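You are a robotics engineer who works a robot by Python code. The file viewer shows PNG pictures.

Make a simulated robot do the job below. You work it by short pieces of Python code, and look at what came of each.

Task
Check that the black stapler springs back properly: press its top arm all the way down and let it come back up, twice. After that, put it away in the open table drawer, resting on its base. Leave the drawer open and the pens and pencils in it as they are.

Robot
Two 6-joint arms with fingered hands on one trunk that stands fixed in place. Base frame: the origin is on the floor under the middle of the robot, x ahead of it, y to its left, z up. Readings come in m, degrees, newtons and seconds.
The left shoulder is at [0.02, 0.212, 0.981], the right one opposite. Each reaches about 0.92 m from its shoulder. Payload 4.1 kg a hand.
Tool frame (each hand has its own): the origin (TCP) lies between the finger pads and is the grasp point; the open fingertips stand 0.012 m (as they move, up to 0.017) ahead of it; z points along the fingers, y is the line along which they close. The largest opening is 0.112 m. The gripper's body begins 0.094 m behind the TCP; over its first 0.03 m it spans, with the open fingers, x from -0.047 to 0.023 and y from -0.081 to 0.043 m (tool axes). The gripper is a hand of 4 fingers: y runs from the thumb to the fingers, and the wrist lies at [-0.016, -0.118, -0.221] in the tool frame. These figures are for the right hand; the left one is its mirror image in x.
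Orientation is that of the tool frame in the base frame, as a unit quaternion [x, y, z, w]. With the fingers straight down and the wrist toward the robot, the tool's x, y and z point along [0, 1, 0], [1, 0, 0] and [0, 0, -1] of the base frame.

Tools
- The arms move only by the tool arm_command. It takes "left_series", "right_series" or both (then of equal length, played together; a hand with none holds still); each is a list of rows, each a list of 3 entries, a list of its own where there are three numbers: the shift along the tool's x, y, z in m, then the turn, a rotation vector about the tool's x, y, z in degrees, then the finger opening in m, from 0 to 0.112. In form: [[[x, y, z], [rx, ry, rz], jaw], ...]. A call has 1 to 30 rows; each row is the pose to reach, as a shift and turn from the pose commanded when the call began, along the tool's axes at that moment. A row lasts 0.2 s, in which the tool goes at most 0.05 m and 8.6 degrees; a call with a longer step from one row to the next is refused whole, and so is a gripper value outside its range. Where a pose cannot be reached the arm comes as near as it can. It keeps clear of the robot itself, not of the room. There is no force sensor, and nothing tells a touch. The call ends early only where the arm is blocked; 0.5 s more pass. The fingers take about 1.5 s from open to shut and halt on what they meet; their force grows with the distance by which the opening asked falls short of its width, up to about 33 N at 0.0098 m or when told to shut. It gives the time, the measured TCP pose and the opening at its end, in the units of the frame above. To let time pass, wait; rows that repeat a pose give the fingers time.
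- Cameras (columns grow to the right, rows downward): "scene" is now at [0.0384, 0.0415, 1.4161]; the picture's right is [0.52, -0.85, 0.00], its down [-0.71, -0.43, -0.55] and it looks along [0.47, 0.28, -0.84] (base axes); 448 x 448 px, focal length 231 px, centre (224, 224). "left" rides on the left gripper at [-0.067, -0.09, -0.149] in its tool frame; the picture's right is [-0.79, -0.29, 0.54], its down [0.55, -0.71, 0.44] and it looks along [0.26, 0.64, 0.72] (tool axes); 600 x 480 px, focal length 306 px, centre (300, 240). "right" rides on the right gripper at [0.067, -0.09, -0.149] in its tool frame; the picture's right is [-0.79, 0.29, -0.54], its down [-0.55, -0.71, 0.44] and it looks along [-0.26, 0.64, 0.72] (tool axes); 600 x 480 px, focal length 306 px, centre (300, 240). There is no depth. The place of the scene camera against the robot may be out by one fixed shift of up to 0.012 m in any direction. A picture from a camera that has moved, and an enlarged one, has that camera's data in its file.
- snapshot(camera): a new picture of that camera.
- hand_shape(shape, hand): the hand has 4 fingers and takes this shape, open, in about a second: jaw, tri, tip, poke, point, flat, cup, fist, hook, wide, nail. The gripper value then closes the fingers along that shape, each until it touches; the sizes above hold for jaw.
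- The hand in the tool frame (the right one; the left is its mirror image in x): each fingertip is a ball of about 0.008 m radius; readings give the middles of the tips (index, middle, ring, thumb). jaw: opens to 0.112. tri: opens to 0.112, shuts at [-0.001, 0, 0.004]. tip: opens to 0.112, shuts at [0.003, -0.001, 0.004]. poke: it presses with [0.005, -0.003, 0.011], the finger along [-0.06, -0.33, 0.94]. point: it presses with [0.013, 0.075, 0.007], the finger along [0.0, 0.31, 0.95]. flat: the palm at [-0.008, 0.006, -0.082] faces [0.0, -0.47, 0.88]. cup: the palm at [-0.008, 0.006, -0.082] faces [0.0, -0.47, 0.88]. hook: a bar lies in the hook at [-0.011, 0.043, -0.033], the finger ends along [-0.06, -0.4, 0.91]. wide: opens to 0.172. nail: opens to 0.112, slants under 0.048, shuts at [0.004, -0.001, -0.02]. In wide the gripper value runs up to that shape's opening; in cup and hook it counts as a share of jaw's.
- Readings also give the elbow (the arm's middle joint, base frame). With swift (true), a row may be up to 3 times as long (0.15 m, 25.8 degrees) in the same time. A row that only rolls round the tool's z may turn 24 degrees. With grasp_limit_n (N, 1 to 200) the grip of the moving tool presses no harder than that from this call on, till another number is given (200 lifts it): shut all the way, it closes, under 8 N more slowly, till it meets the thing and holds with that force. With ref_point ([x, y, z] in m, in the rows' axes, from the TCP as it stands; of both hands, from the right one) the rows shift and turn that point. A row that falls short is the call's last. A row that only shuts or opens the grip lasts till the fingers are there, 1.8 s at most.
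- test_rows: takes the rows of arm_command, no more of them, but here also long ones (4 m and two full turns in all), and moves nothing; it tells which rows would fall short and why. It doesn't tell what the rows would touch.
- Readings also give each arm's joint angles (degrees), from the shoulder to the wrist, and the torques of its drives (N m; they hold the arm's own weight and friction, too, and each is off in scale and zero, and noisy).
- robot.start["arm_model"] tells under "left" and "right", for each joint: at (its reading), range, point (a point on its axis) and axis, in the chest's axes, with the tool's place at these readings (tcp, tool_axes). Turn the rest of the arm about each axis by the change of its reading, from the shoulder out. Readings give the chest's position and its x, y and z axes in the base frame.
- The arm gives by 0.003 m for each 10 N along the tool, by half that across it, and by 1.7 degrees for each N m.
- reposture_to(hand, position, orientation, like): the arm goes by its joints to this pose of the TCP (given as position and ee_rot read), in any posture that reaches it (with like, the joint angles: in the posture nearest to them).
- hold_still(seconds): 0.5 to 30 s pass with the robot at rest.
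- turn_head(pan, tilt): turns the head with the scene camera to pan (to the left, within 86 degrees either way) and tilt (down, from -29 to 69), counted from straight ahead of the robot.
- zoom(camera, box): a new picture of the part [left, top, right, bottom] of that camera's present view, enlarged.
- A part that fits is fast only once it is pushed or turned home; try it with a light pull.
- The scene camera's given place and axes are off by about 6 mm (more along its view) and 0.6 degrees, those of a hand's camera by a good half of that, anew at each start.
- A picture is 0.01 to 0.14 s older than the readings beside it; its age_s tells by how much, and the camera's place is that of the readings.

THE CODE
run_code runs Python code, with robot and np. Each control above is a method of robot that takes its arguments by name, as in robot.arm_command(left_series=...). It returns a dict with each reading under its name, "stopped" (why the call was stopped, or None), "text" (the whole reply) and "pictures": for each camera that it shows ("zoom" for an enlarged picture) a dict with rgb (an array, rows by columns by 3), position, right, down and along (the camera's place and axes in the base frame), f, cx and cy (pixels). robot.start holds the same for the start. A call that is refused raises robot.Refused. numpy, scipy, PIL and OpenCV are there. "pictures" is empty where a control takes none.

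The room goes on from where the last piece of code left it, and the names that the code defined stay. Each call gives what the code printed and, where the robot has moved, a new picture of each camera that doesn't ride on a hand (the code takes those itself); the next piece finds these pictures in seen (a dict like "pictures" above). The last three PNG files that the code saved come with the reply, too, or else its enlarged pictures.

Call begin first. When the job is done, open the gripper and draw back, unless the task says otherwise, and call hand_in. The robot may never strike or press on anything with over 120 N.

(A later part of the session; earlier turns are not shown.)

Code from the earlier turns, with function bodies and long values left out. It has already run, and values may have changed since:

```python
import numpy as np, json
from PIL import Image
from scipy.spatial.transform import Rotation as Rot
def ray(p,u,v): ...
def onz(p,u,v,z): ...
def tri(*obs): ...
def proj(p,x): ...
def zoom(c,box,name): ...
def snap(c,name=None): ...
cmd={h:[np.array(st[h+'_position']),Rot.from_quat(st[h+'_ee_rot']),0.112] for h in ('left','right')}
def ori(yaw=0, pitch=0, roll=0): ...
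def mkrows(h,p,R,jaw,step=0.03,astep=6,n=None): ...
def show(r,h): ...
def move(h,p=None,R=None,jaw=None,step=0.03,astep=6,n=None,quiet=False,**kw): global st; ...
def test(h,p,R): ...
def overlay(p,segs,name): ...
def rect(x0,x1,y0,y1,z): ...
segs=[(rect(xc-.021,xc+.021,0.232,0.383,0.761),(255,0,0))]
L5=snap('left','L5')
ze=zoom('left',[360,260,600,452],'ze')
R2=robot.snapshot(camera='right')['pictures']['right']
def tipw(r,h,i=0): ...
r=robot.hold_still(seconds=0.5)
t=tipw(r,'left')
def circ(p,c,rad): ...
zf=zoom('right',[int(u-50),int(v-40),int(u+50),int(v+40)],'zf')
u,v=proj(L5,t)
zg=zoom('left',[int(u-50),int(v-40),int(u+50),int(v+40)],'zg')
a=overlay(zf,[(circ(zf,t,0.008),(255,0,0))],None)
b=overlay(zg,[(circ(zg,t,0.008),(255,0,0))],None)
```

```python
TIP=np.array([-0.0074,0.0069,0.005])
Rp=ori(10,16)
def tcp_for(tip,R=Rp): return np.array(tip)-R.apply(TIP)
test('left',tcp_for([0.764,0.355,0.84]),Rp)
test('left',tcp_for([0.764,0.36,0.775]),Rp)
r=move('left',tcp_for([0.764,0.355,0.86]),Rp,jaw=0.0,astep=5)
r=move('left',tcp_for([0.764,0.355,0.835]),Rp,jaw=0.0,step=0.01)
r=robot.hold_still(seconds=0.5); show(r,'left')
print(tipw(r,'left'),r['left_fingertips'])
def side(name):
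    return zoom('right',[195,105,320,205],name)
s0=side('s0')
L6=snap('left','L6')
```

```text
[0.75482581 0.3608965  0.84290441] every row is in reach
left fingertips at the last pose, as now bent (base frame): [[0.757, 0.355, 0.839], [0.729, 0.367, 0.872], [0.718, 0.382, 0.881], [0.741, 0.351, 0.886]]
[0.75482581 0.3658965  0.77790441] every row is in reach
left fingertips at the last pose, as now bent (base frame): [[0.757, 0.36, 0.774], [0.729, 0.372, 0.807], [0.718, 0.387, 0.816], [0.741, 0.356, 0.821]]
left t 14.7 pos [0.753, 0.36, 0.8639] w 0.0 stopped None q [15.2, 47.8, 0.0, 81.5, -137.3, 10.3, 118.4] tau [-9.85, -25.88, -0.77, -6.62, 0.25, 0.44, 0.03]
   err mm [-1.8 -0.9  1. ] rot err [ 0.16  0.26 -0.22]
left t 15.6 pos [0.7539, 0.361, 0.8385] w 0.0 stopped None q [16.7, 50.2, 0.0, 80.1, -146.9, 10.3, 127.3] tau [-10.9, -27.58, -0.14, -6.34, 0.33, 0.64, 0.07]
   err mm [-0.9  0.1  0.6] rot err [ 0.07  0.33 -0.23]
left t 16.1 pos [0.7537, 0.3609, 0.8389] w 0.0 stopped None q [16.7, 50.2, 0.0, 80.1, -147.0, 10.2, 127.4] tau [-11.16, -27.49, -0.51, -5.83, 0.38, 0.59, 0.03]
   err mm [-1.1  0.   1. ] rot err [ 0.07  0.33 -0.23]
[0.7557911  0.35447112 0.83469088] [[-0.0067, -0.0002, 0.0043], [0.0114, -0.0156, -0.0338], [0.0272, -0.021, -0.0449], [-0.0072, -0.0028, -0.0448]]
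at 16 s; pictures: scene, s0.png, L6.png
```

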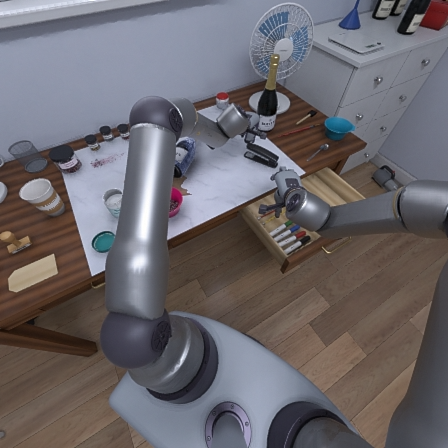

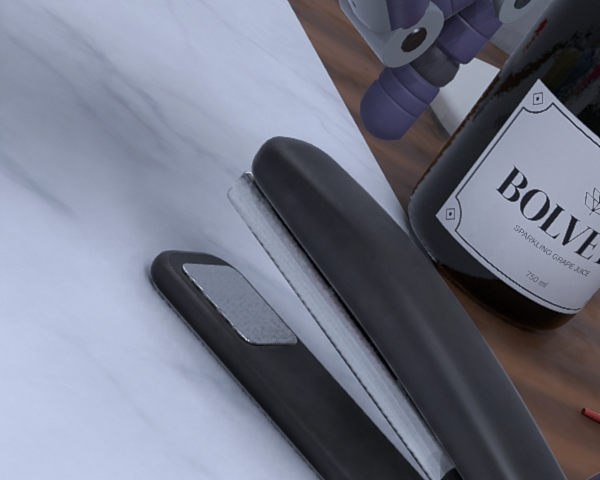

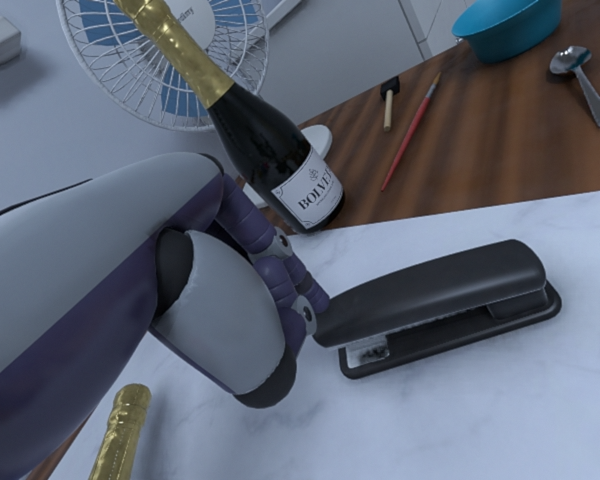

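```python
from scipy.optimize import least_squares
AM=robot.start['arm_model']; CH=np.array([0.0002,-0.0013,0.9814])
def fk(h,q,full=False):
    m=AM[h]; R=Rot.identity(); t=np.zeros(3); pts=[];axs=[]
    for i in range(7):
        a=np.array(m['axis'][i]);p=np.array(m['point'][i])
        pts.append(R.apply(p)+t+CH);axs.append(R.apply(a))
        if np.linalg.norm(a)<0.5: continue
        Ri=Rot.from_rotvec(a/np.linalg.norm(a)*np.radians(q[i]-m['at'][i]))
        t=t+R.apply(p-Ri.apply(p)); R=R*Ri
    P=R.apply(m['tcp'])+t+CH; RR=R*Rot.from_matrix(np.array(m['tool_axes']).T)
    return (P,RR,np.array(pts),np.array(axs)) if full else (P,RR)
def ik(h,p,R,q0):
    idx=[0,1,3,4,5,6]
    def f(x):
        q=np.zeros(7);q[idx]=x;P,RR=fk(h,q)
        return np.r_[(P-p)*1000,(RR*R.inv()).as_rotvec(degrees=True)*3]
    s=least_squares(f,np.array(q0)[idx]);q=np.zeros(7);q[idx]=s.x
    return q.round(1),round(float(np.linalg.norm(s.fun)),2)
print(fk('left',r['left_joint angles'])[0],r['left_position'])
TIP=np.array([-0.0067,-0.0002,0.0043])
for yaw,pit in [(0,0),(0,8),(20,8),(20,15),(30,12),(30,18),(40,18)]:
    R_=ori(yaw,pit)
    print(yaw,pit,[ik('left',tcp_for([0.764,0.357,z],R_),R_,[10,50,0,80,-90,20,80]) for z in (0.83,0.77)])
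```

```text
[0.75393418 0.35875133 0.83883622] [0.7537, 0.3609, 0.8389]
0 0 [(array([  6.7,  64.2,   0. ,  37.3, -18.3,  39.9,  -3.5]), 0.0), (array([  8.6,  67.5,   0. ,  41.6, -19.8,  32.2,  -2.3]), 0.0)]
0 8 [(array([  8.1,  56. ,   0. ,  60.7, -28.1,  17.4,   7. ]), 0.0), (array([ 11. ,  60.1,   0. ,  66. , -45.8,   8.2,  23.4]), 0.0)]
20 8 [(array([  8.7,  53.9,   0. ,  74.6, -89.7,  21.4,  82.5]), 0.0), (array([  12.4,   58.9,    0. ,   74.9, -107.4,   19.4,   98.8]), 0.0)]
20 15 [(array([  12.5,   52. ,    0. ,   81.3, -125.8,   21.1,  115.9]), 0.0), (array([  15.5,   57.8,    0. ,   79.2, -138.6,   22.1,  127.3]), 0.0)]
30 12 [(array([   7.8,   54. ,    0. ,   78.4, -105.1,   30.2,  105.5]), 0.0), (array([  10.9,   59.4,    0. ,   77.9, -116.4,   29.8,  116. ]), 0.0)]
30 18 [(array([   9.6,   53.2,    0. ,   83.4, -123.7,   33.2,  122.5]), 0.0), (array([  12.3,   59. ,    0. ,   81.8, -132.6,   34.4,  130.7]), 0.0)]
40 18 [(array([   5.7,   55.8,    0. ,   80.6, -112.1,   42.5,  120.5]), 0.0), (array([   8.4,   61.4,    0. ,   79.6, -119.5,   42.9,  127.8]), 0.0)]
at 16 s; pictures: none, as the robot has not moved
```

```python
Rp=ori(25,16)
def tcp_for(tip,R=None): return np.array(tip)-(Rp if R is None else R).apply(TIP)
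test('left',tcp_for([0.764,0.36,0.775]),Rp)
r=move('left',tcp_for([0.7645,0.355,0.835]),Rp,astep=4)
r=move('left',tcp_for([0.7645,0.355,0.822]),Rp,step=0.007)
r=robot.hold_still(seconds=0.5); show(r,'left')
print(tipw(r,'left'),r['left_fingertips'])
s1=side('s1')
L7=zoom('left',[250,250,450,410],'L7')
```

```text
[0.7602685  0.36565261 0.77918855] every row is in reach
left fingertips at the last pose, as now bent (base frame): [[0.763, 0.36, 0.776], [0.734, 0.365, 0.808], [0.719, 0.376, 0.817], [0.749, 0.353, 0.822]]
left t 17.3 pos [0.761, 0.3598, 0.8404] w 0.0 stopped None q [10.3, 52.0, 0.0, 82.4, -122.1, 26.9, 117.1] tau [-11.67, -26.52, -0.48, -6.29, -0.42, 0.54, 0.02]
   err mm [ 0.2 -0.9  1.2] rot err [-0.36 -0.07 -0.05]
left t 18.1 pos [0.7606, 0.3605, 0.8268] w 0.0 stopped None q [11.1, 53.1, 0.0, 82.3, -125.0, 27.2, 119.7] tau [-11.23, -26.5, -0.42, -5.33, -0.59, 0.42, 0.1]
   err mm [-0.2 -0.2  0.6] rot err [-0.11 -0.1  -0.02]
left t 18.6 pos [0.7606, 0.36, 0.8267] w 0.0 stopped None q [11.1, 53.1, 0.0, 82.4, -125.0, 27.1, 119.7] tau [-11.64, -27.17, -0.55, -6.17, -0.53, 0.51, 0.06]
   err mm [-0.2 -0.7  0.5] rot err [-0.04  0.01 -0.11]
[0.76432007 0.35433761 0.8225145 ] [[-0.0067, -0.0002, 0.0043], [0.0114, -0.0156, -0.0338], [0.0272, -0.021, -0.0449], [-0.0072, -0.0028, -0.0448]]
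at 19 s; pictures: scene, s1.png, L7.png
```

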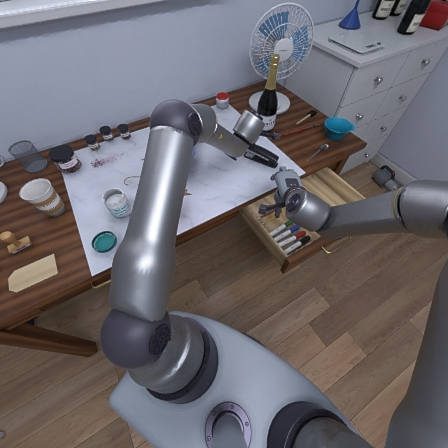

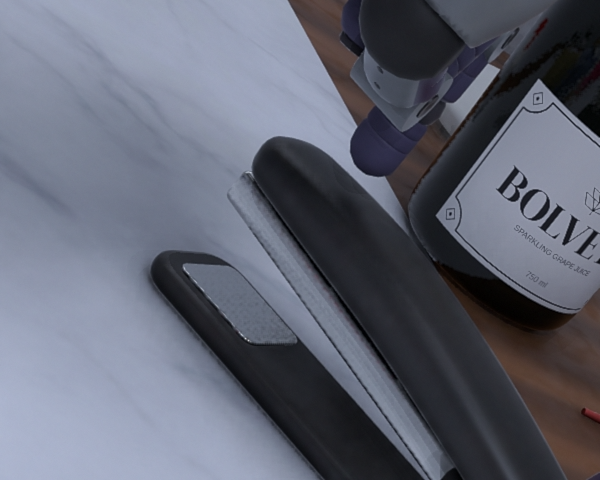

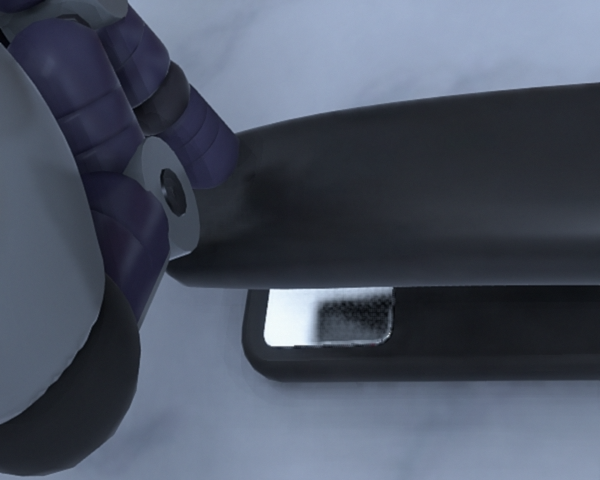

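```python
def force(r,r0,h='left'):
    P,RR,pts,axs=fk(h,r[h+'_joint angles'],True)
    J=np.array([np.cross(axs[i],P-pts[i]) for i in (0,1,3,4,5,6)])
    dt=(np.array(r[h+'_joint torques'])-np.array(r0[h+'_joint torques']))
    return np.linalg.lstsq(J,-dt,rcond=None)[0].round(1)
print(r['left_joint torques'], r['left_joint angles'])
rfree=r
def force(r,r0,h='left'):
    P,RR,pts,axs=fk(h,r[h+'_joint angles'],True)
    idx=[0,1,3,4,5,6]
    J=np.array([np.cross(axs[i],P-pts[i]) for i in idx])
    dt=(np.array(r[h+'_joint torques'])-np.array(r0[h+'_joint torques']))[idx]
    return np.linalg.lstsq(J,-dt,rcond=None)[0].round(1)
def pstep(z,y,x=0.7645):
    r=move('left',tcp_for([x,y,z]),Rp,step=0.003,quiet=True)
    r=robot.hold_still(seconds=0.5)
    print('cmd z',z,'tip',tipw(r,'left').round(4),'err',((np.array(r['left_position'])-cmd['left'][0])*1000).round(1),'ft',r['left_fingertips'][0],'F',force(r,rfree))
    return robot.zoom(camera='right',box=[195,105,320,205])['pictures']['zoom']
def montage(ps,name,cols=2):
    ims=[p['rgb'] for p in ps]
    while len(ims)%cols: ims.append(np.zeros_like(ims[0]))
    Image.fromarray(np.vstack([np.hstack(ims[i:i+cols]) for i in range(0,len(ims),cols)])).save(name+'.png')
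ps=[pstep(z,y) for z,y in [(0.816,0.355),(0.810,0.356),(0.804,0.3575),(0.798,0.3585)]]
montage(ps,'m')
```

```text
[-11.64, -27.17, -0.55, -6.17, -0.53, 0.51, 0.06] [11.1, 53.1, 0.0, 82.4, -125.0, 27.1, 119.7]
cmd z 0.816 tip [0.7639 0.355  0.8163] err [-0.6  0.   0.3] ft [-0.0067, -0.0002, 0.0043] F [ 1.2  0.3 -0.8]
cmd z 0.81 tip [0.7642 0.3557 0.8107] err [-0.3 -0.3  0.7] ft [-0.0067, -0.0002, 0.0043] F [3.8 1.  1.1]
cmd z 0.804 tip [0.764  0.3554 0.805 ] err [-0.5 -2.1  1. ] ft [-0.0067, -0.0002, 0.0043] F [ 1.2 -0.   3.4]
cmd z 0.798 tip [0.7644 0.3592 0.8018] err [ 0.1 -0.1  2.3] ft [-0.0059, 0.0003, 0.0029] F [0.4 0.1 5. ]
at 25 s; pictures: scene, m.png
```

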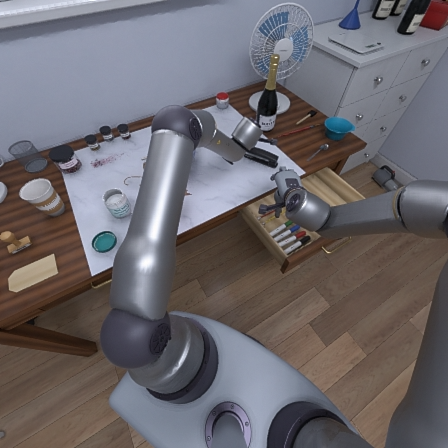

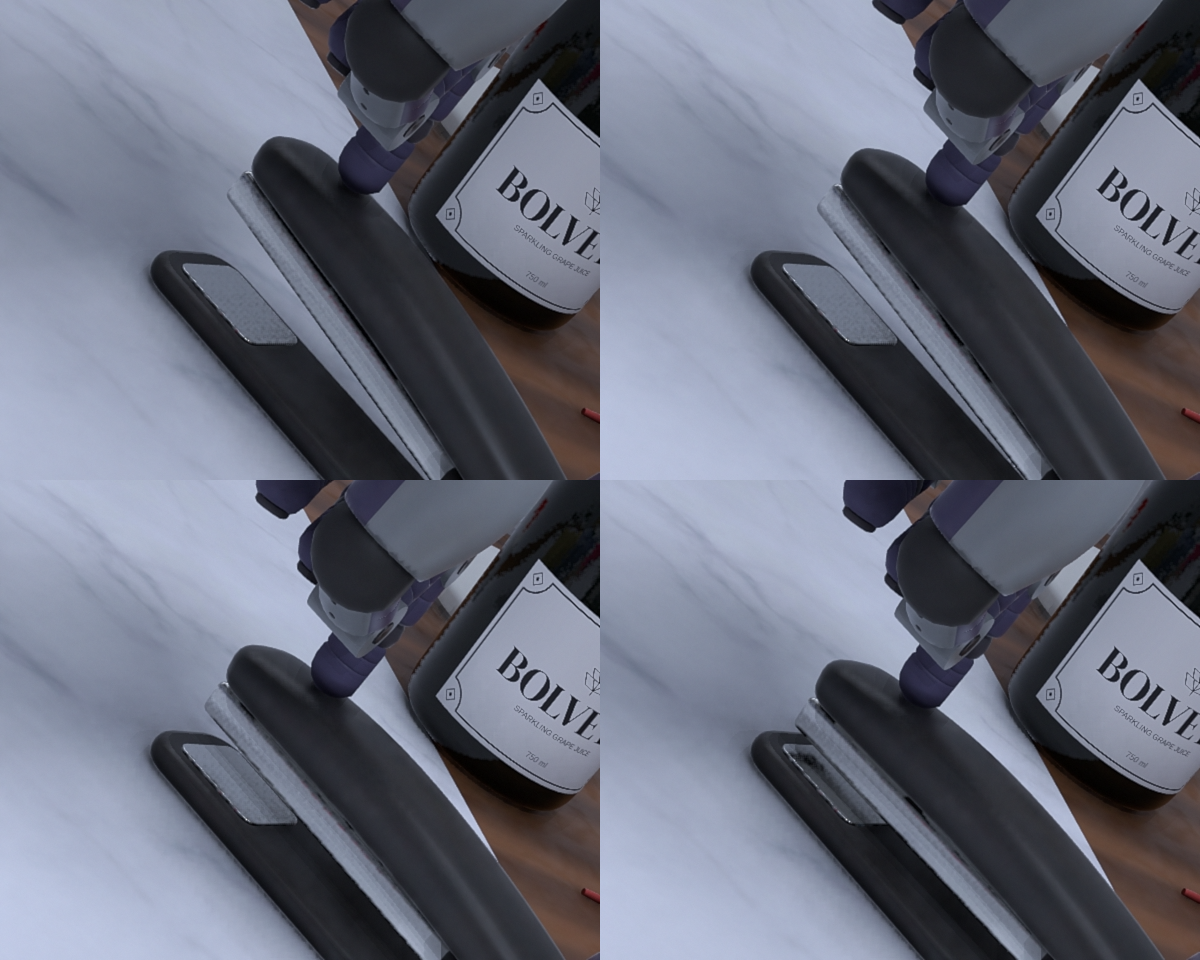

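```python
ps=[pstep(z,y) for z,y in [(0.793,0.359),(0.788,0.3595),(0.784,0.360),(0.780,0.360)]]
montage(ps,'m')
```

```text
cmd z 0.793 tip [0.763  0.3607 0.7998] err [-1.1  0.7  5.6] ft [-0.0057, 0.0001, 0.0032] F [-0.1 -1.9  9.8]
cmd z 0.788 tip [0.7644 0.36   0.8002] err [ 2.   0.3 11.3] ft [-0.0056, -0.0018, 0.0029] F [-5.4 -3.4 19.9]
cmd z 0.784 tip [0.7671 0.364  0.7979] err [ 0.4  1.8 12.8] ft [-0.0057, 0.0028, 0.0041] F [-8.9 -2.3 25.6]
cmd z 0.78 tip [0.7676 0.3635 0.797 ] err [ 1.9  2.5 16.5] ft [-0.0063, 0.0012, 0.0043] F [-7.8 -1.6 33.7]
at 30 s; pictures: scene, m.png
```

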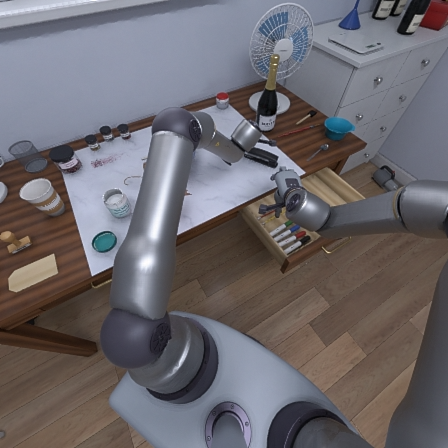

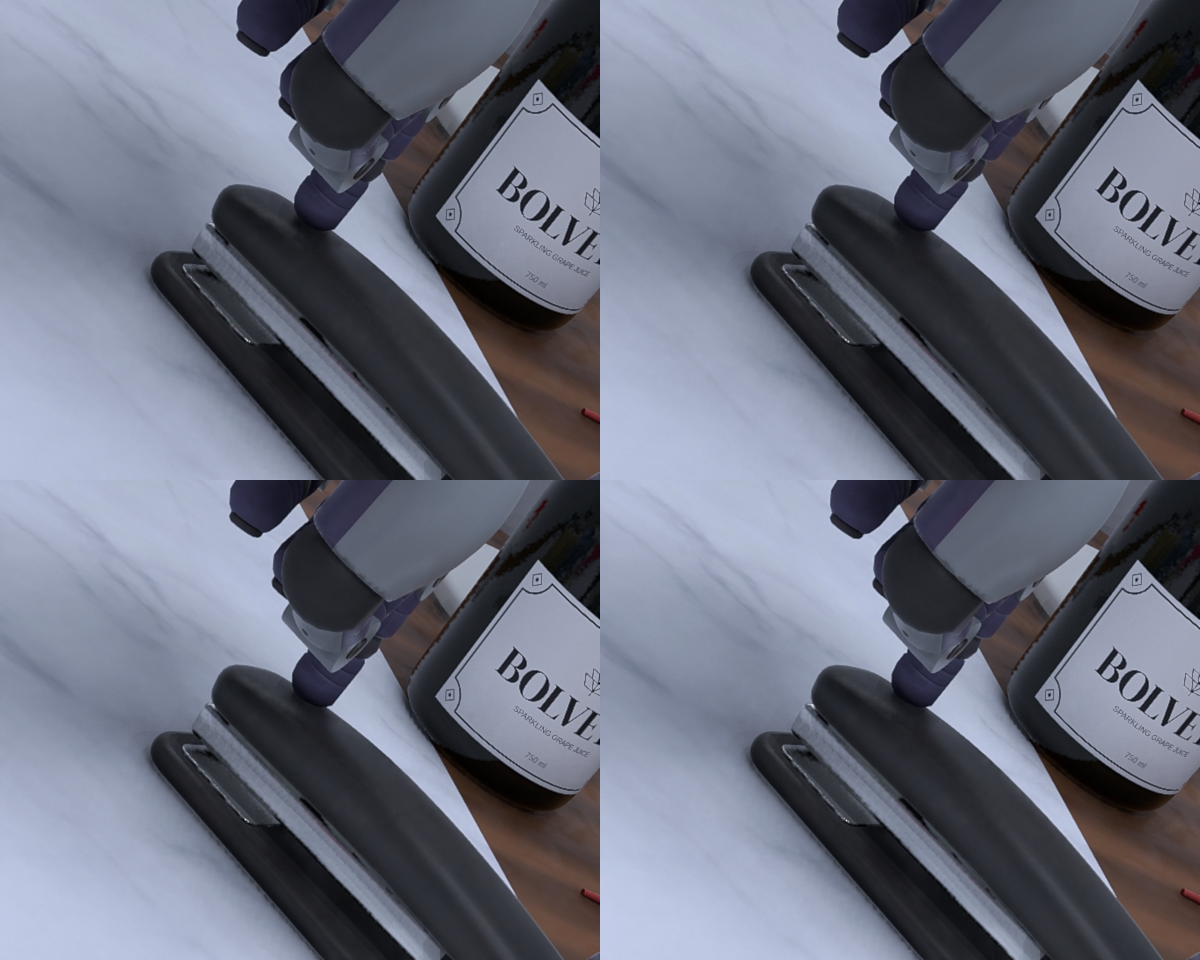

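```python
zp=zoom('right',[215,135,275,183],'zp')
zq=zoom('left',[270,260,450,404],'zq')
L8=snap('left','L8')
for p_,(u,v) in [(ps[3],(193,250)),(s1,(228,197))]:
    o,d=ray(p_,u,v); print([ (o+d*(x-o[0])/d[0]).round(4) for x in (0.752,0.755)])
for p_,(u,v) in [(ps[3],(415,474)),(s1,(425,476)),(s1,(183,266)),(s1,(248,343))]:
    o,d=ray(p_,u,v); print([ (o+d*(x-o[0])/d[0]).round(4) for x in (0.752,0.755)])
```

```text
[array([0.752 , 0.3799, 0.7627]), array([0.755 , 0.3819, 0.7611])]
[array([0.752 , 0.3799, 0.782 ]), array([0.755 , 0.3818, 0.7806])]
[array([0.752 , 0.2825, 0.7687]), array([0.755 , 0.2836, 0.7673])]
[array([0.752 , 0.2799, 0.7703]), array([0.755 , 0.281 , 0.7688])]
[array([0.752 , 0.3797, 0.7563]), array([0.755 , 0.3816, 0.7547])]
[array([0.752 , 0.3479, 0.7558]), array([0.755 , 0.3495, 0.7542])]
at 30 s; pictures: zp.png, zq.png, L8.png
```

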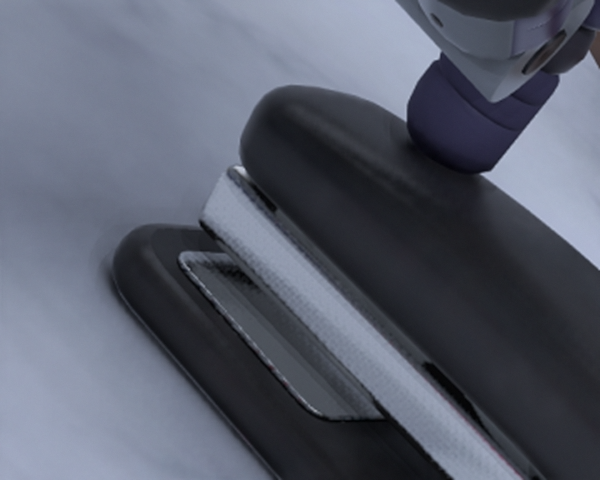

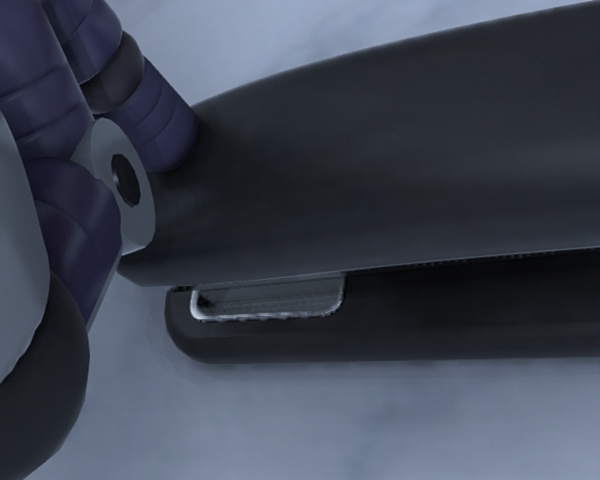

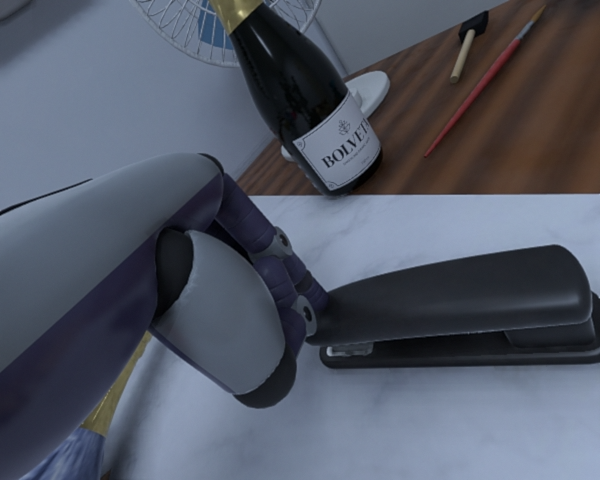

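```python
def pstep2(z,y,x):
    pstep(z,y,x)
    return robot.zoom(camera='right',box=[215,135,275,183])['pictures']['zoom']
ps2=[zp]+[pstep2(z,y,x) for z,y,x in [(0.777,0.3595,0.762),(0.774,0.3595,0.761)]]
montage(ps2,'m')
```

```text
cmd z 0.777 tip [0.7677 0.3643 0.799 ] err [ 4.1  2.7 20.6] ft [-0.0055, 0.0022, 0.0037] F [-6.5 -4.  39.2]
cmd z 0.774 tip [0.7665 0.3647 0.7979] err [ 3.9  3.1 22.5] ft [-0.0055, 0.0022, 0.0037] F [-2.9 -3.4 41.1]
at 33 s; pictures: scene, m.png
```

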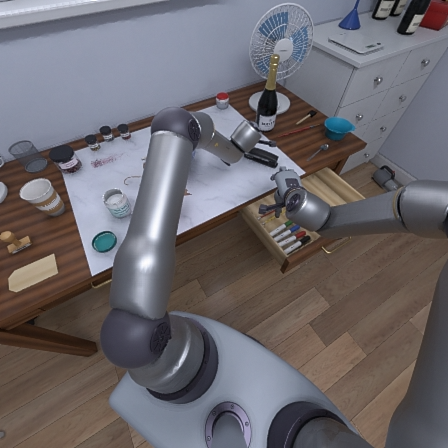

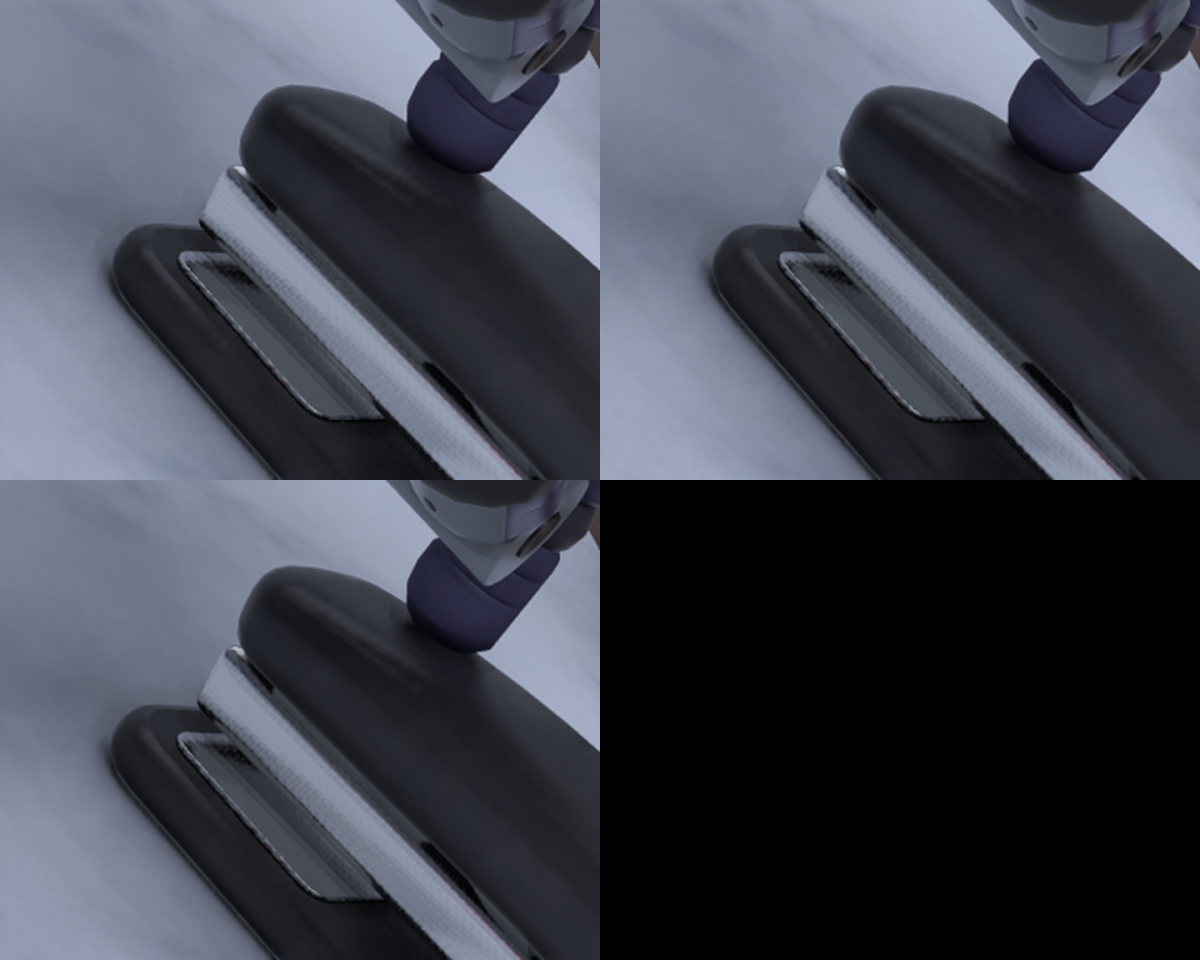

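```python
zz=robot.zoom(camera='right',box=[228,150,263,178])['pictures']['zoom']
acc=np.mean([robot.zoom(camera='right',box=[228,150,263,178])['pictures']['zoom']['rgb'].astype(float) for _ in range(4)],0)
im=(255*np.clip(acc/170,0,1)**0.7).astype(np.uint8)
Image.fromarray(im).resize((1000,800),Image.BICUBIC).save('enh.png')
for (u,v) in [(183,266),(228,266),(248,343),(298,343)]: print(onz(s1,u,v,0.756).round(4))
print(zz['f'],zz['cx'],zz['cy'])
```

```text
[0.7525 0.38   0.756 ]
[0.7751 0.3815 0.756 ]
[0.7516 0.3476 0.756 ]
[0.7763 0.3476 0.756 ]
4896.9 1172.0 1456.0
at 33 s; pictures: enh.png
```

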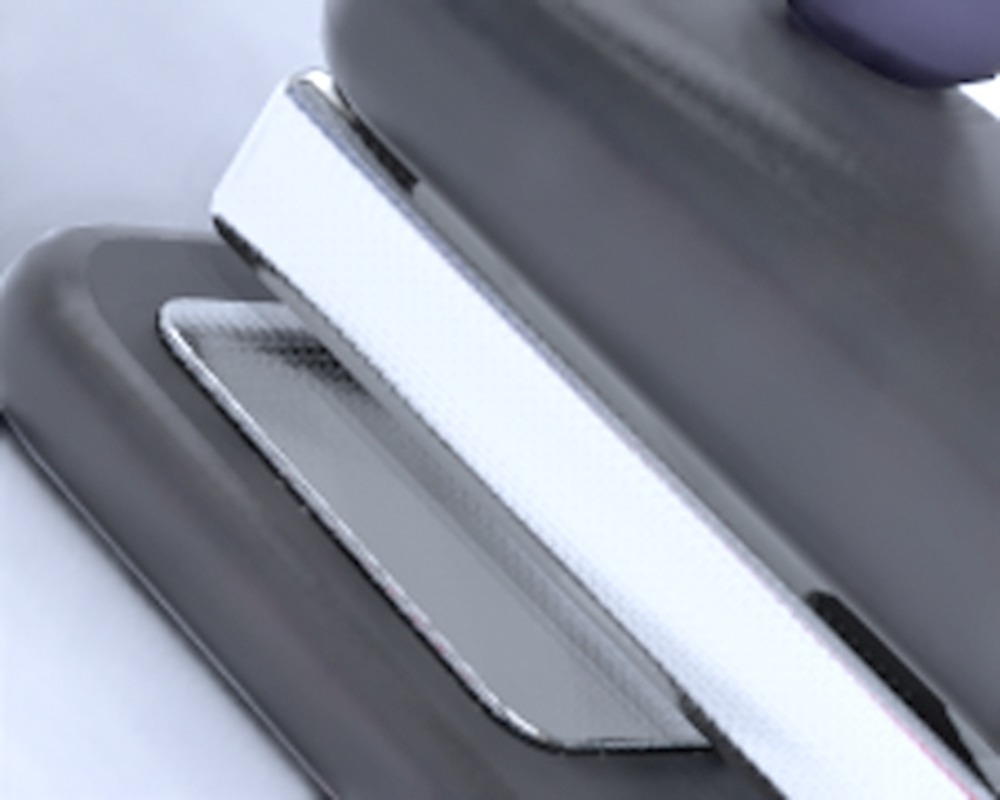

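```python
def wrench(r,r0,h='left'):
    P,RR,pts,axs=fk(h,r[h+'_joint angles'],True)
    idx=[0,1,3,4,5,6]
    P=P+RR.apply(r[h+'_fingertips'][0])
    J=np.array([np.cross(axs[i],P-pts[i]) for i in idx])
    dt=(np.array(r[h+'_joint torques'])-np.array(r0[h+'_joint torques']))[idx]
    F=np.linalg.lstsq(J,-dt,rcond=None)[0]
    return F.round(1),dt.round(2),(J@F+dt).round(2)
r=robot.hold_still(seconds=0.5); show(r,'left'); show(r,'right'); print(wrench(r,rfree))
R3=snap('right','R3')
move('left',tcp_for([0.7635,0.359,0.797]),Rp,step=0.005,quiet=True)
move('left',tcp_for([0.7645,0.355,0.818]),Rp,step=0.005,quiet=True)
move('left',tcp_for([0.7645,0.355,0.840]),Rp,step=0.01)
robot.hold_still(seconds=1.0)
s2=robot.zoom(camera='right',box=[195,105,320,205])['pictures']['zoom']
montage([s1,s2],'m')
```

```text
left t 33.3 pos [0.7611, 0.3683, 0.8007] w 0.0 stopped None q [13.5, 55.7, 0.0, 81.7, -135.0, 28.3, 128.9] tau [0.33, 1.25, -0.37, 8.18, 1.81, -2.99, -0.68]
   err mm [ 3.8  3.1 22.5] rot err [ 0.15 -1.99  0.54]
right t 33.3 pos [0.55, 0.1596, 0.8319] w 0.1118 stopped None q [-26.8, 55.0, 0.0, 109.6, -164.0, 34.1, 150.7] tau [-4.37, -21.41, 0.49, -3.2, -0.1, 1.07, 0.07]
   err mm [ 0.  -0.4  1.9] rot err [-0.44 -0.08 -0.55]
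(array([-4.8, -3.3, 41.7]), array([11.97, 28.42, 14.35,  2.34, -3.5 , -0.74]), array([-0.03, -0.01, -0.04,  0.4 , -0.09, -0.01]))
left t 37.2 pos [0.7603, 0.361, 0.8439] w 0.0 stopped None q [10.0, 51.6, 0.0, 82.4, -121.1, 27.1, 116.1] tau [-11.93, -27.07, -0.7, -5.88, -0.51, 0.34, 0.01]
   err mm [-0.5  0.3 -0.3] rot err [-0.07  0.17 -0.1 ]
at 38 s; pictures: scene, R3.png, m.png
```

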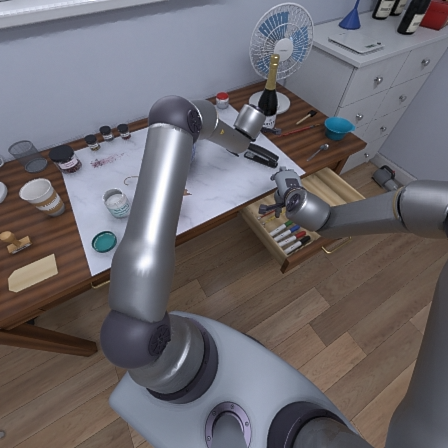

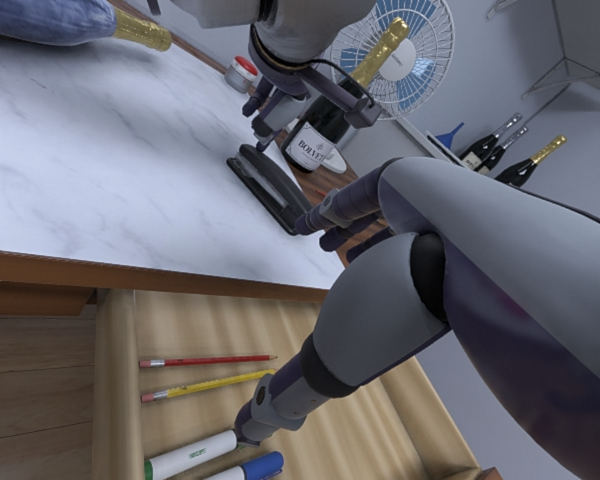

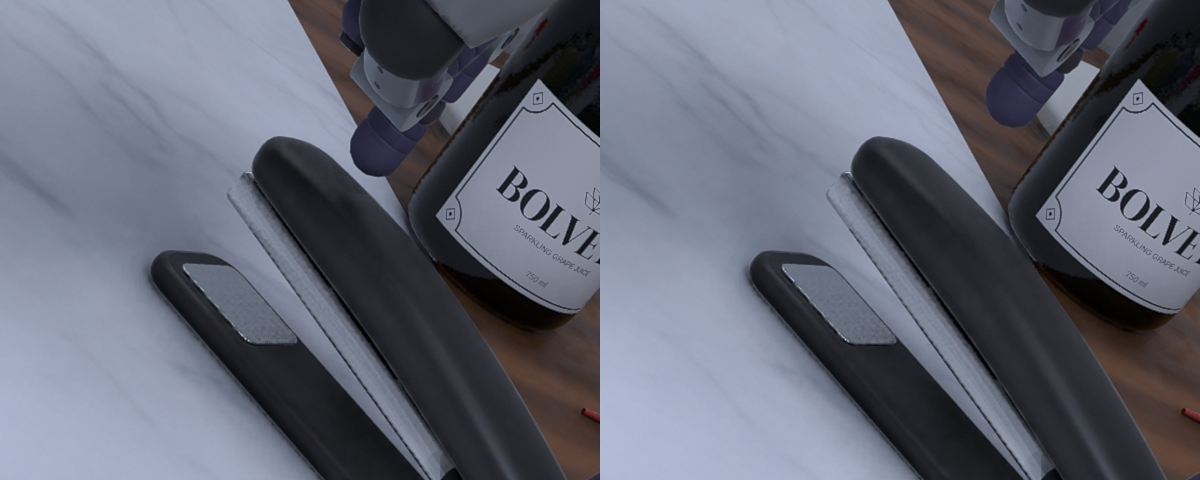

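```python
move('left',tcp_for([0.7640,0.355,0.818]),Rp,step=0.008,quiet=True)
rfree=robot.hold_still(seconds=0.5)
move('left',tcp_for([0.7640,0.3585,0.798]),Rp,step=0.003,quiet=True)
ps3=[pstep2(z,y,x) for z,y,x in [(0.790,0.359,0.7635),(0.783,0.359,0.7625),(0.777,0.359,0.7615)]]
montage([ps2[2]]+ps3,'m')
```

```text
cmd z 0.79 tip [0.7639 0.3606 0.8002] err [1.7 1.1 8.8] ft [-0.0057, -0.0008, 0.0027] F [-4.4 -2.5 17.9]
cmd z 0.783 tip [0.7638 0.3607 0.8001] err [ 2.5  1.2 15.7] ft [-0.0057, -0.0008, 0.0027] F [-6.9 -6.6 30.5]
cmd z 0.777 tip [0.7637 0.3589 0.7992] err [ 3.4 -0.6 21. ] ft [-0.0057, -0.0009, 0.0029] F [-9.5 -7.5 42.8]
at 46 s; pictures: scene, m.png
```

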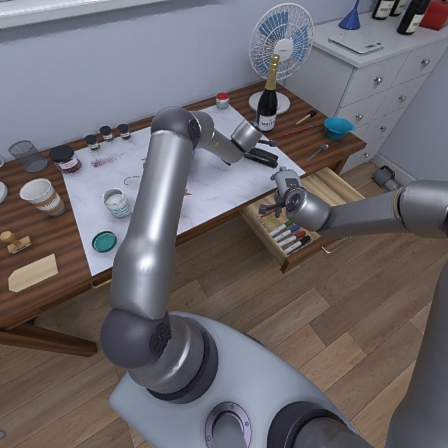

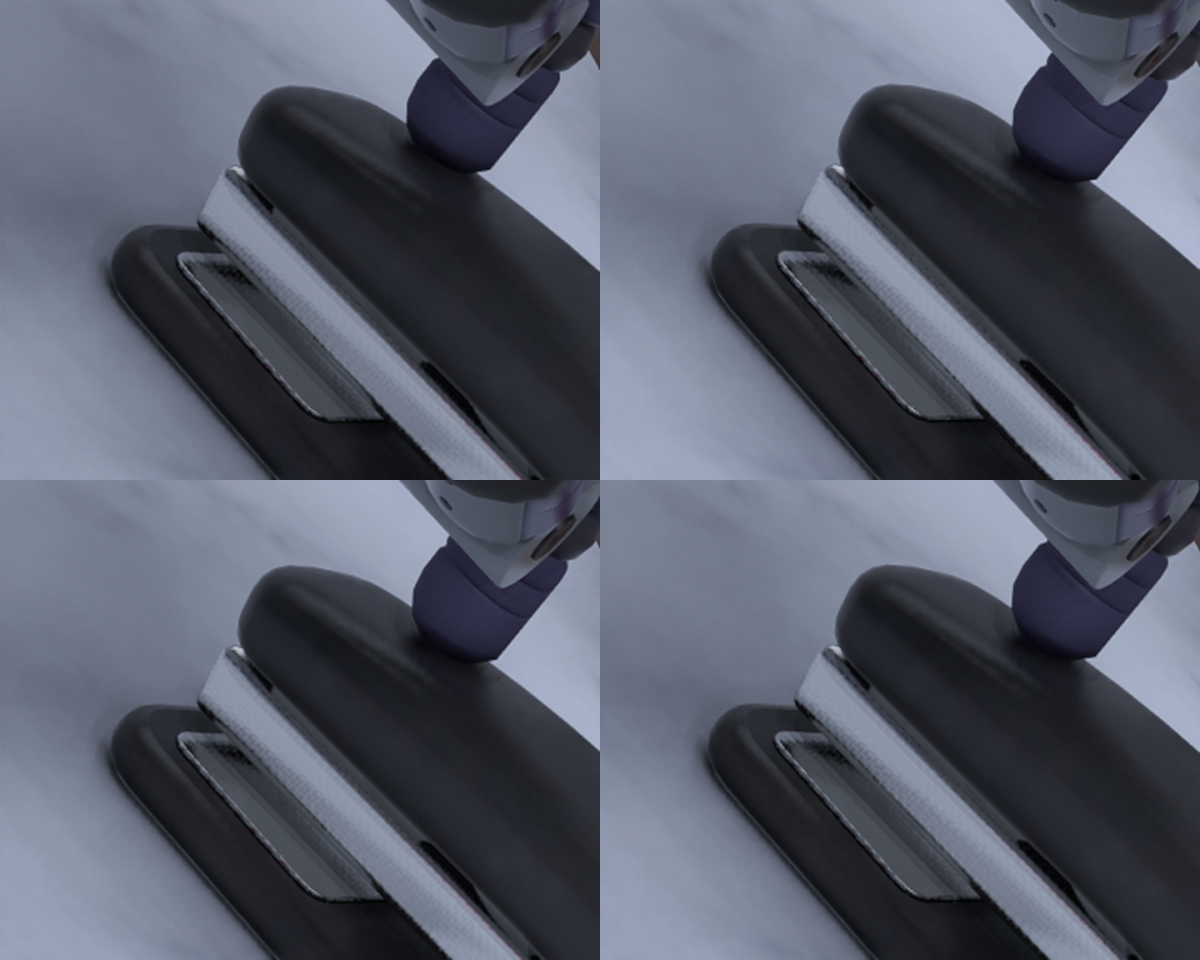

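```python
move('left',tcp_for([0.7635,0.359,0.797]),Rp,step=0.005,quiet=True)
move('left',tcp_for([0.7640,0.355,0.818]),Rp,step=0.005,quiet=True)
move('left',tcp_for([0.7640,0.355,0.860]),Rp,step=0.01)
robot.hold_still(seconds=1.5)
s3=robot.zoom(camera='right',box=[195,105,320,205])['pictures']['zoom']
montage([s1,s3],'m')
for yaw,pit in [(0,0),(0,5),(0,10)]:
    R_=ori(yaw,pit)
    print('pick',yaw,pit,[ik('left',np.array([0.764,0.30,z]),R_,[10,50,0,70,-30,20,10]) for z in (0.87,0.775)])
for yaw,pit in [(0,0),(-15,0),(-28,0),(-28,5),(0,5),(-28,10)]:
    R_=ori(yaw,pit)
    print('place',yaw,pit,[ik('left',np.array([0.73,0.01,z]),R_,[-20,60,0,70,-30,20,10]) for z in (0.83,0.66)])
```

```text
left t 50.3 pos [0.761, 0.3596, 0.8643] w 0.0 stopped None q [8.9, 50.1, 0.0, 82.3, -116.6, 26.9, 111.9] tau [-11.4, -26.15, -0.29, -6.22, -0.57, 0.44, 0.05]
   err mm [ 0.7 -1.1  0.1] rot err [-0.05 -0.   -0.01]
pick 0 0 [(array([  0.5,  59.4,   0. ,  47.2, -26.1,  37.5,   8.5]), 0.0), (array([  3.9,  64.4,   0. ,  55.3, -34.1,  24.5,  16.1]), 0.0)]
pick 0 5 [(array([  1.4,  54.5,   0. ,  61.6, -35.8,  24.1,  18.6]), 0.0), (array([  7.1,  60.1,   0. ,  71.2, -68.9,  10.5,  49.7]), 0.0)]
pick 0 10 [(array([  4.5,  50.6,   0. ,  75.8, -67.9,  10.9,  49.6]), 0.0), (array([  14.4,   58.8,    0. ,   74. , -138.6,    3.9,  114.3]), 0.0)]
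place 0 0 [(array([-21.1,  65.2,   0. ,  67. , -62.6,  32.1,  64.7]), 0.0), (array([-12.6,  80.4,   0. ,  66.9, -95.6,  23.6,  94.4]), 0.0)]
place -15 0 [(array([-19.7,  64.8,   0. ,  64.1, -45.6,  26.3,  35.4]), 0.0), (array([-10.1,  79.4,   0. ,  67. , -93.7,  13.2,  78.3]), 0.0)]
place -28 0 [(array([-18.8,  66.8,   0. ,  53.8, -20.7,  30.5,   0.1]), 0.0), (array([-13.1,  81.8,   0. ,  54.5, -31.4,  14.3,   7.8]), 0.0)]
place -28 5 [(array([-17.9,  63.1,   0. ,  65.2, -27.4,  18.2,   6.9]), 0.0), (array([-11.5,  80. ,   0. ,  61.1, -38.2,   5.5,  13.6]), 5.92)]
place 0 5 [(array([-19.1,  62.3,   0. ,  77. , -85.1,  27.5,  86.2]), 0.0), (array([ -10.4,   79.1,    0. ,   72.1, -118.4,   24.9,  115.1]), 0.0)]
place -28 10 [(array([  -9.9,   59.5,    0. ,   80.3, -109.7,    1.4,   83.6]), 0.0), (array([-11.3,  79. ,   0. ,  60.4,   0.9,  -0.2, -25.8]), 6.97)]
at 52 s; pictures: scene, m.png
```

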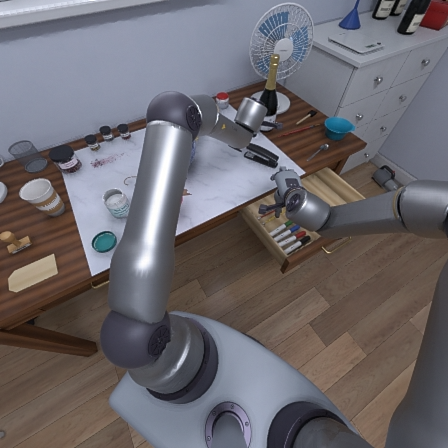

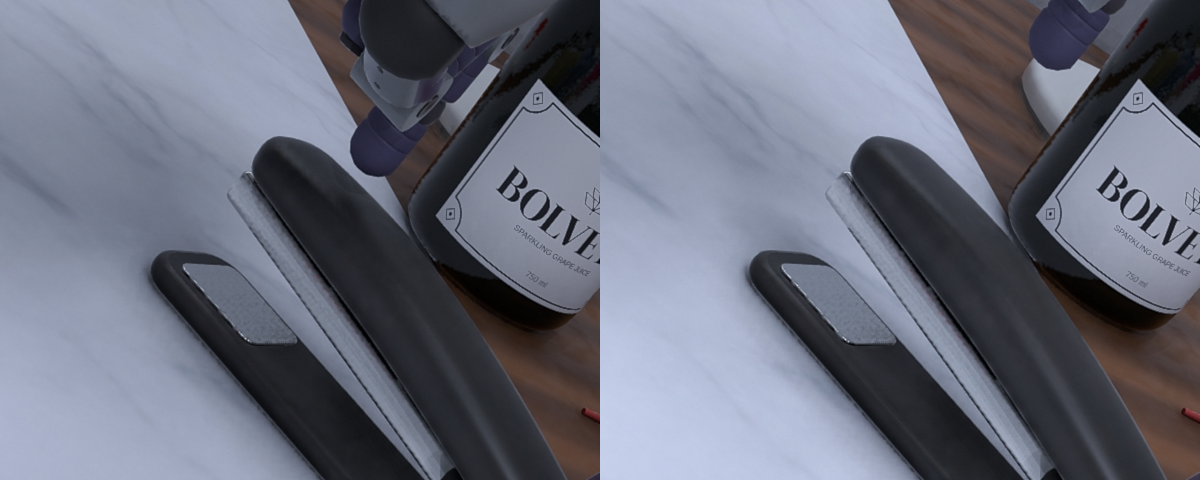

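```python
move('left',[0.764,0.303,0.875],ori(0,0),astep=4,step=0.015)
r=robot.hand_shape(shape='jaw',hand='left'); cmd['left'][2]=0.112
r=move('left',jaw=0.075,n=4)
print(r['left_fingertips'])
s4=robot.zoom(camera='right',box=[195,110,345,250])['pictures']['zoom']
segs=[]
for y in (0.26,0.28,0.30,0.32,0.34):
    segs.append(([[0.7475,y,0.76],[0.7475,y,0.81]],(0,255,0)))
for z_ in (0.75,0.76,0.77,0.78,0.79,0.80):
    segs.append(([[0.7475,0.24,z_],[0.7475,0.385,z_]],(255,0,0)))
im=overlay(s4,segs,None)
Image.fromarray(np.hstack([(255*(s4['rgb']/255)**0.6).astype(np.uint8),(255*(im/255)**0.6).astype(np.uint8)])).save('m.png')
L9=snap('left','L9')
```

```text
left t 53.8 pos [0.7629, 0.3031, 0.875] w 0.0 stopped None q [0.4, 58.8, 0.0, 47.3, -26.0, 38.0, 8.6] tau [-12.24, -28.62, 0.09, -6.26, -1.36, -0.9, 0.11]
   err mm [-1.1  0.1  0. ] rot err [-0.08 -0.08  0.24]
left t 56.5 pos [0.7629, 0.3033, 0.875] w 0.0758 stopped None q [0.5, 58.9, 0.0, 46.9, -25.4, 38.2, 7.5] tau [-12.48, -28.26, -0.32, -6.47, -1.29, -0.93, -0.01]
   err mm [-1.1  0.3  0. ] rot err [-0.16  0.   -0.16]
[[-0.0104, 0.0458, 0.0051], [0.0116, 0.0445, 0.004], [0.0321, 0.0442, -0.0004], [0.0, -0.0458, 0.0022]]
at 57 s; pictures: scene, m.png, L9.png
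```

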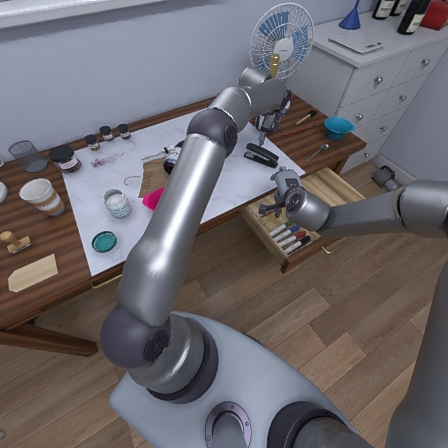

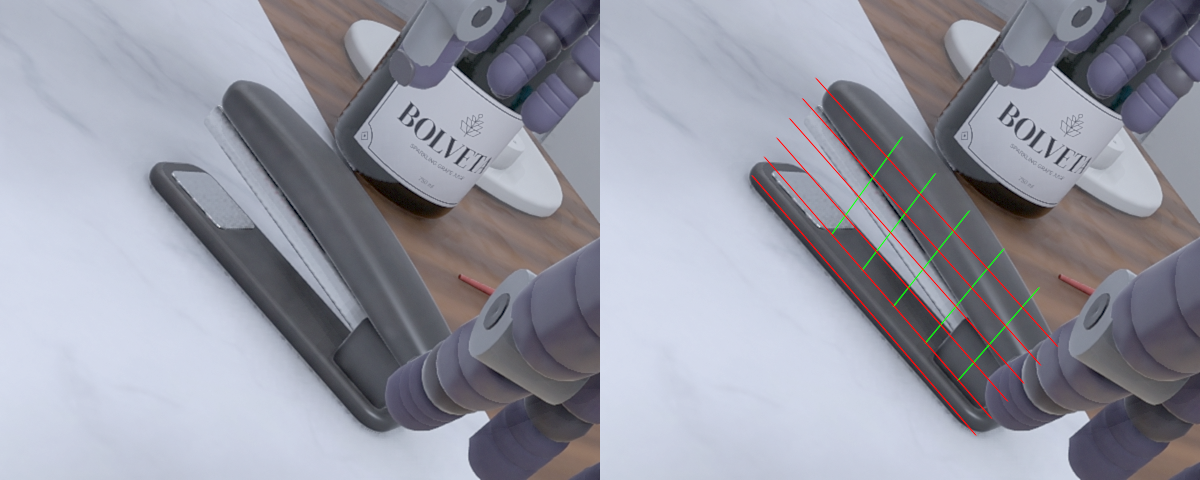

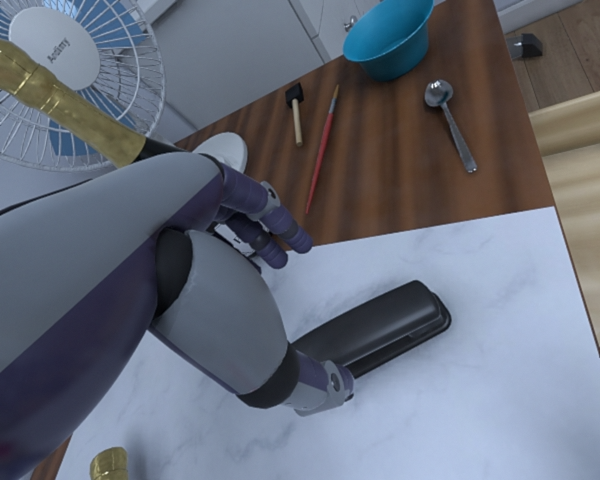

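```python
move('left',[0.7645,0.303,0.82],step=0.015,quiet=True)
move('left',[0.7645,0.303,0.790],step=0.008,quiet=True)
r=move('left',jaw=0.05,n=4)
print([tipw(r,'left',i).round(4) for i in range(4)])
def gam(p,g=0.65): return dict(p,rgb=(255*(p['rgb']/255)**g).astype(np.uint8))
a=robot.zoom(camera='right',box=[195,110,345,250])['pictures']['zoom']
b=robot.zoom(camera='left',box=[200,170,500,410])['pictures']['zoom']
montage([gam(a),gam(b)],'m')
```

```text
left t 60.4 pos [0.7638, 0.3028, 0.7896] w 0.0501 stopped None q [3.4, 63.3, 0.0, 54.3, -31.6, 26.5, 13.5] tau [-12.5, -28.82, -0.47, -6.14, -1.2, -0.94, 0.0]
   err mm [-0.7 -0.2 -0.4] rot err [-0.16  0.   -0.16]
[array([0.7953, 0.2943, 0.7851]), array([0.7971, 0.3139, 0.7857]), array([0.7962, 0.3335, 0.7891]), array([0.7304, 0.3031, 0.7865])]
at 60 s; pictures: scene, m.png
```

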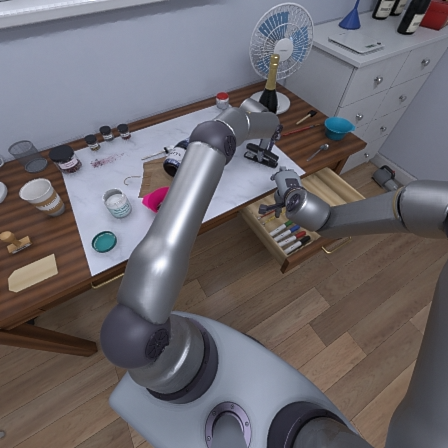

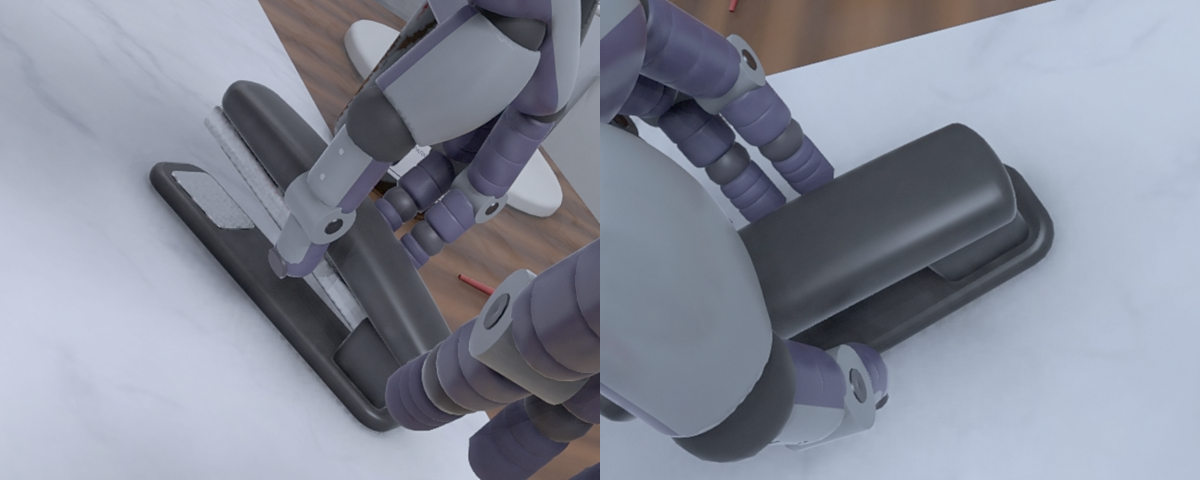

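```python
r=move('left',jaw=0.0,n=2,grasp_limit_n=6)
print([tipw(r,'left',i).round(4) for i in range(4)])
a=robot.zoom(camera='right',box=[195,110,345,250])['pictures']['zoom']
b=robot.zoom(camera='left',box=[200,170,500,410])['pictures']['zoom']
r=move('left',jaw=0.0,n=4,grasp_limit_n=20)
print([tipw(r,'left',i).round(4) for i in range(4)])
c=robot.zoom(camera='right',box=[195,110,345,250])['pictures']['zoom']
d=robot.zoom(camera='left',box=[200,170,500,410])['pictures']['zoom']
montage([gam(a),gam(b),gam(c),gam(d)],'m')
```

```text
left t 62.7 pos [0.7643, 0.3031, 0.7891] w 0.0264 stopped None q [3.5, 63.5, 0.0, 53.8, -31.1, 26.8, 13.0] tau [-12.99, -29.98, -0.74, -7.09, -1.34, -1.09, -0.02]
   err mm [-0.2  0.1 -0.9] rot err [-0.16  0.   -0.32]
[array([0.7863, 0.2948, 0.7837]), array([0.7841, 0.3147, 0.7856]), array([0.7848, 0.3324, 0.7886]), array([0.7403, 0.3033, 0.7856])]
left t 63.6 pos [0.7642, 0.3033, 0.7892] w 0.0253 stopped None q [3.5, 63.5, 0.0, 53.8, -31.1, 26.8, 13.1] tau [-13.57, -30.69, 0.07, -7.1, -1.29, -1.15, 0.0]
   err mm [-0.3  0.3 -0.8] rot err [-0.16  0.   -0.16]
[array([0.785 , 0.2951, 0.7847]), array([0.7809, 0.3138, 0.7848]), array([0.7827, 0.3334, 0.7889]), array([0.7431, 0.3033, 0.786 ])]
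at 64 s; pictures: scene, m.png
```

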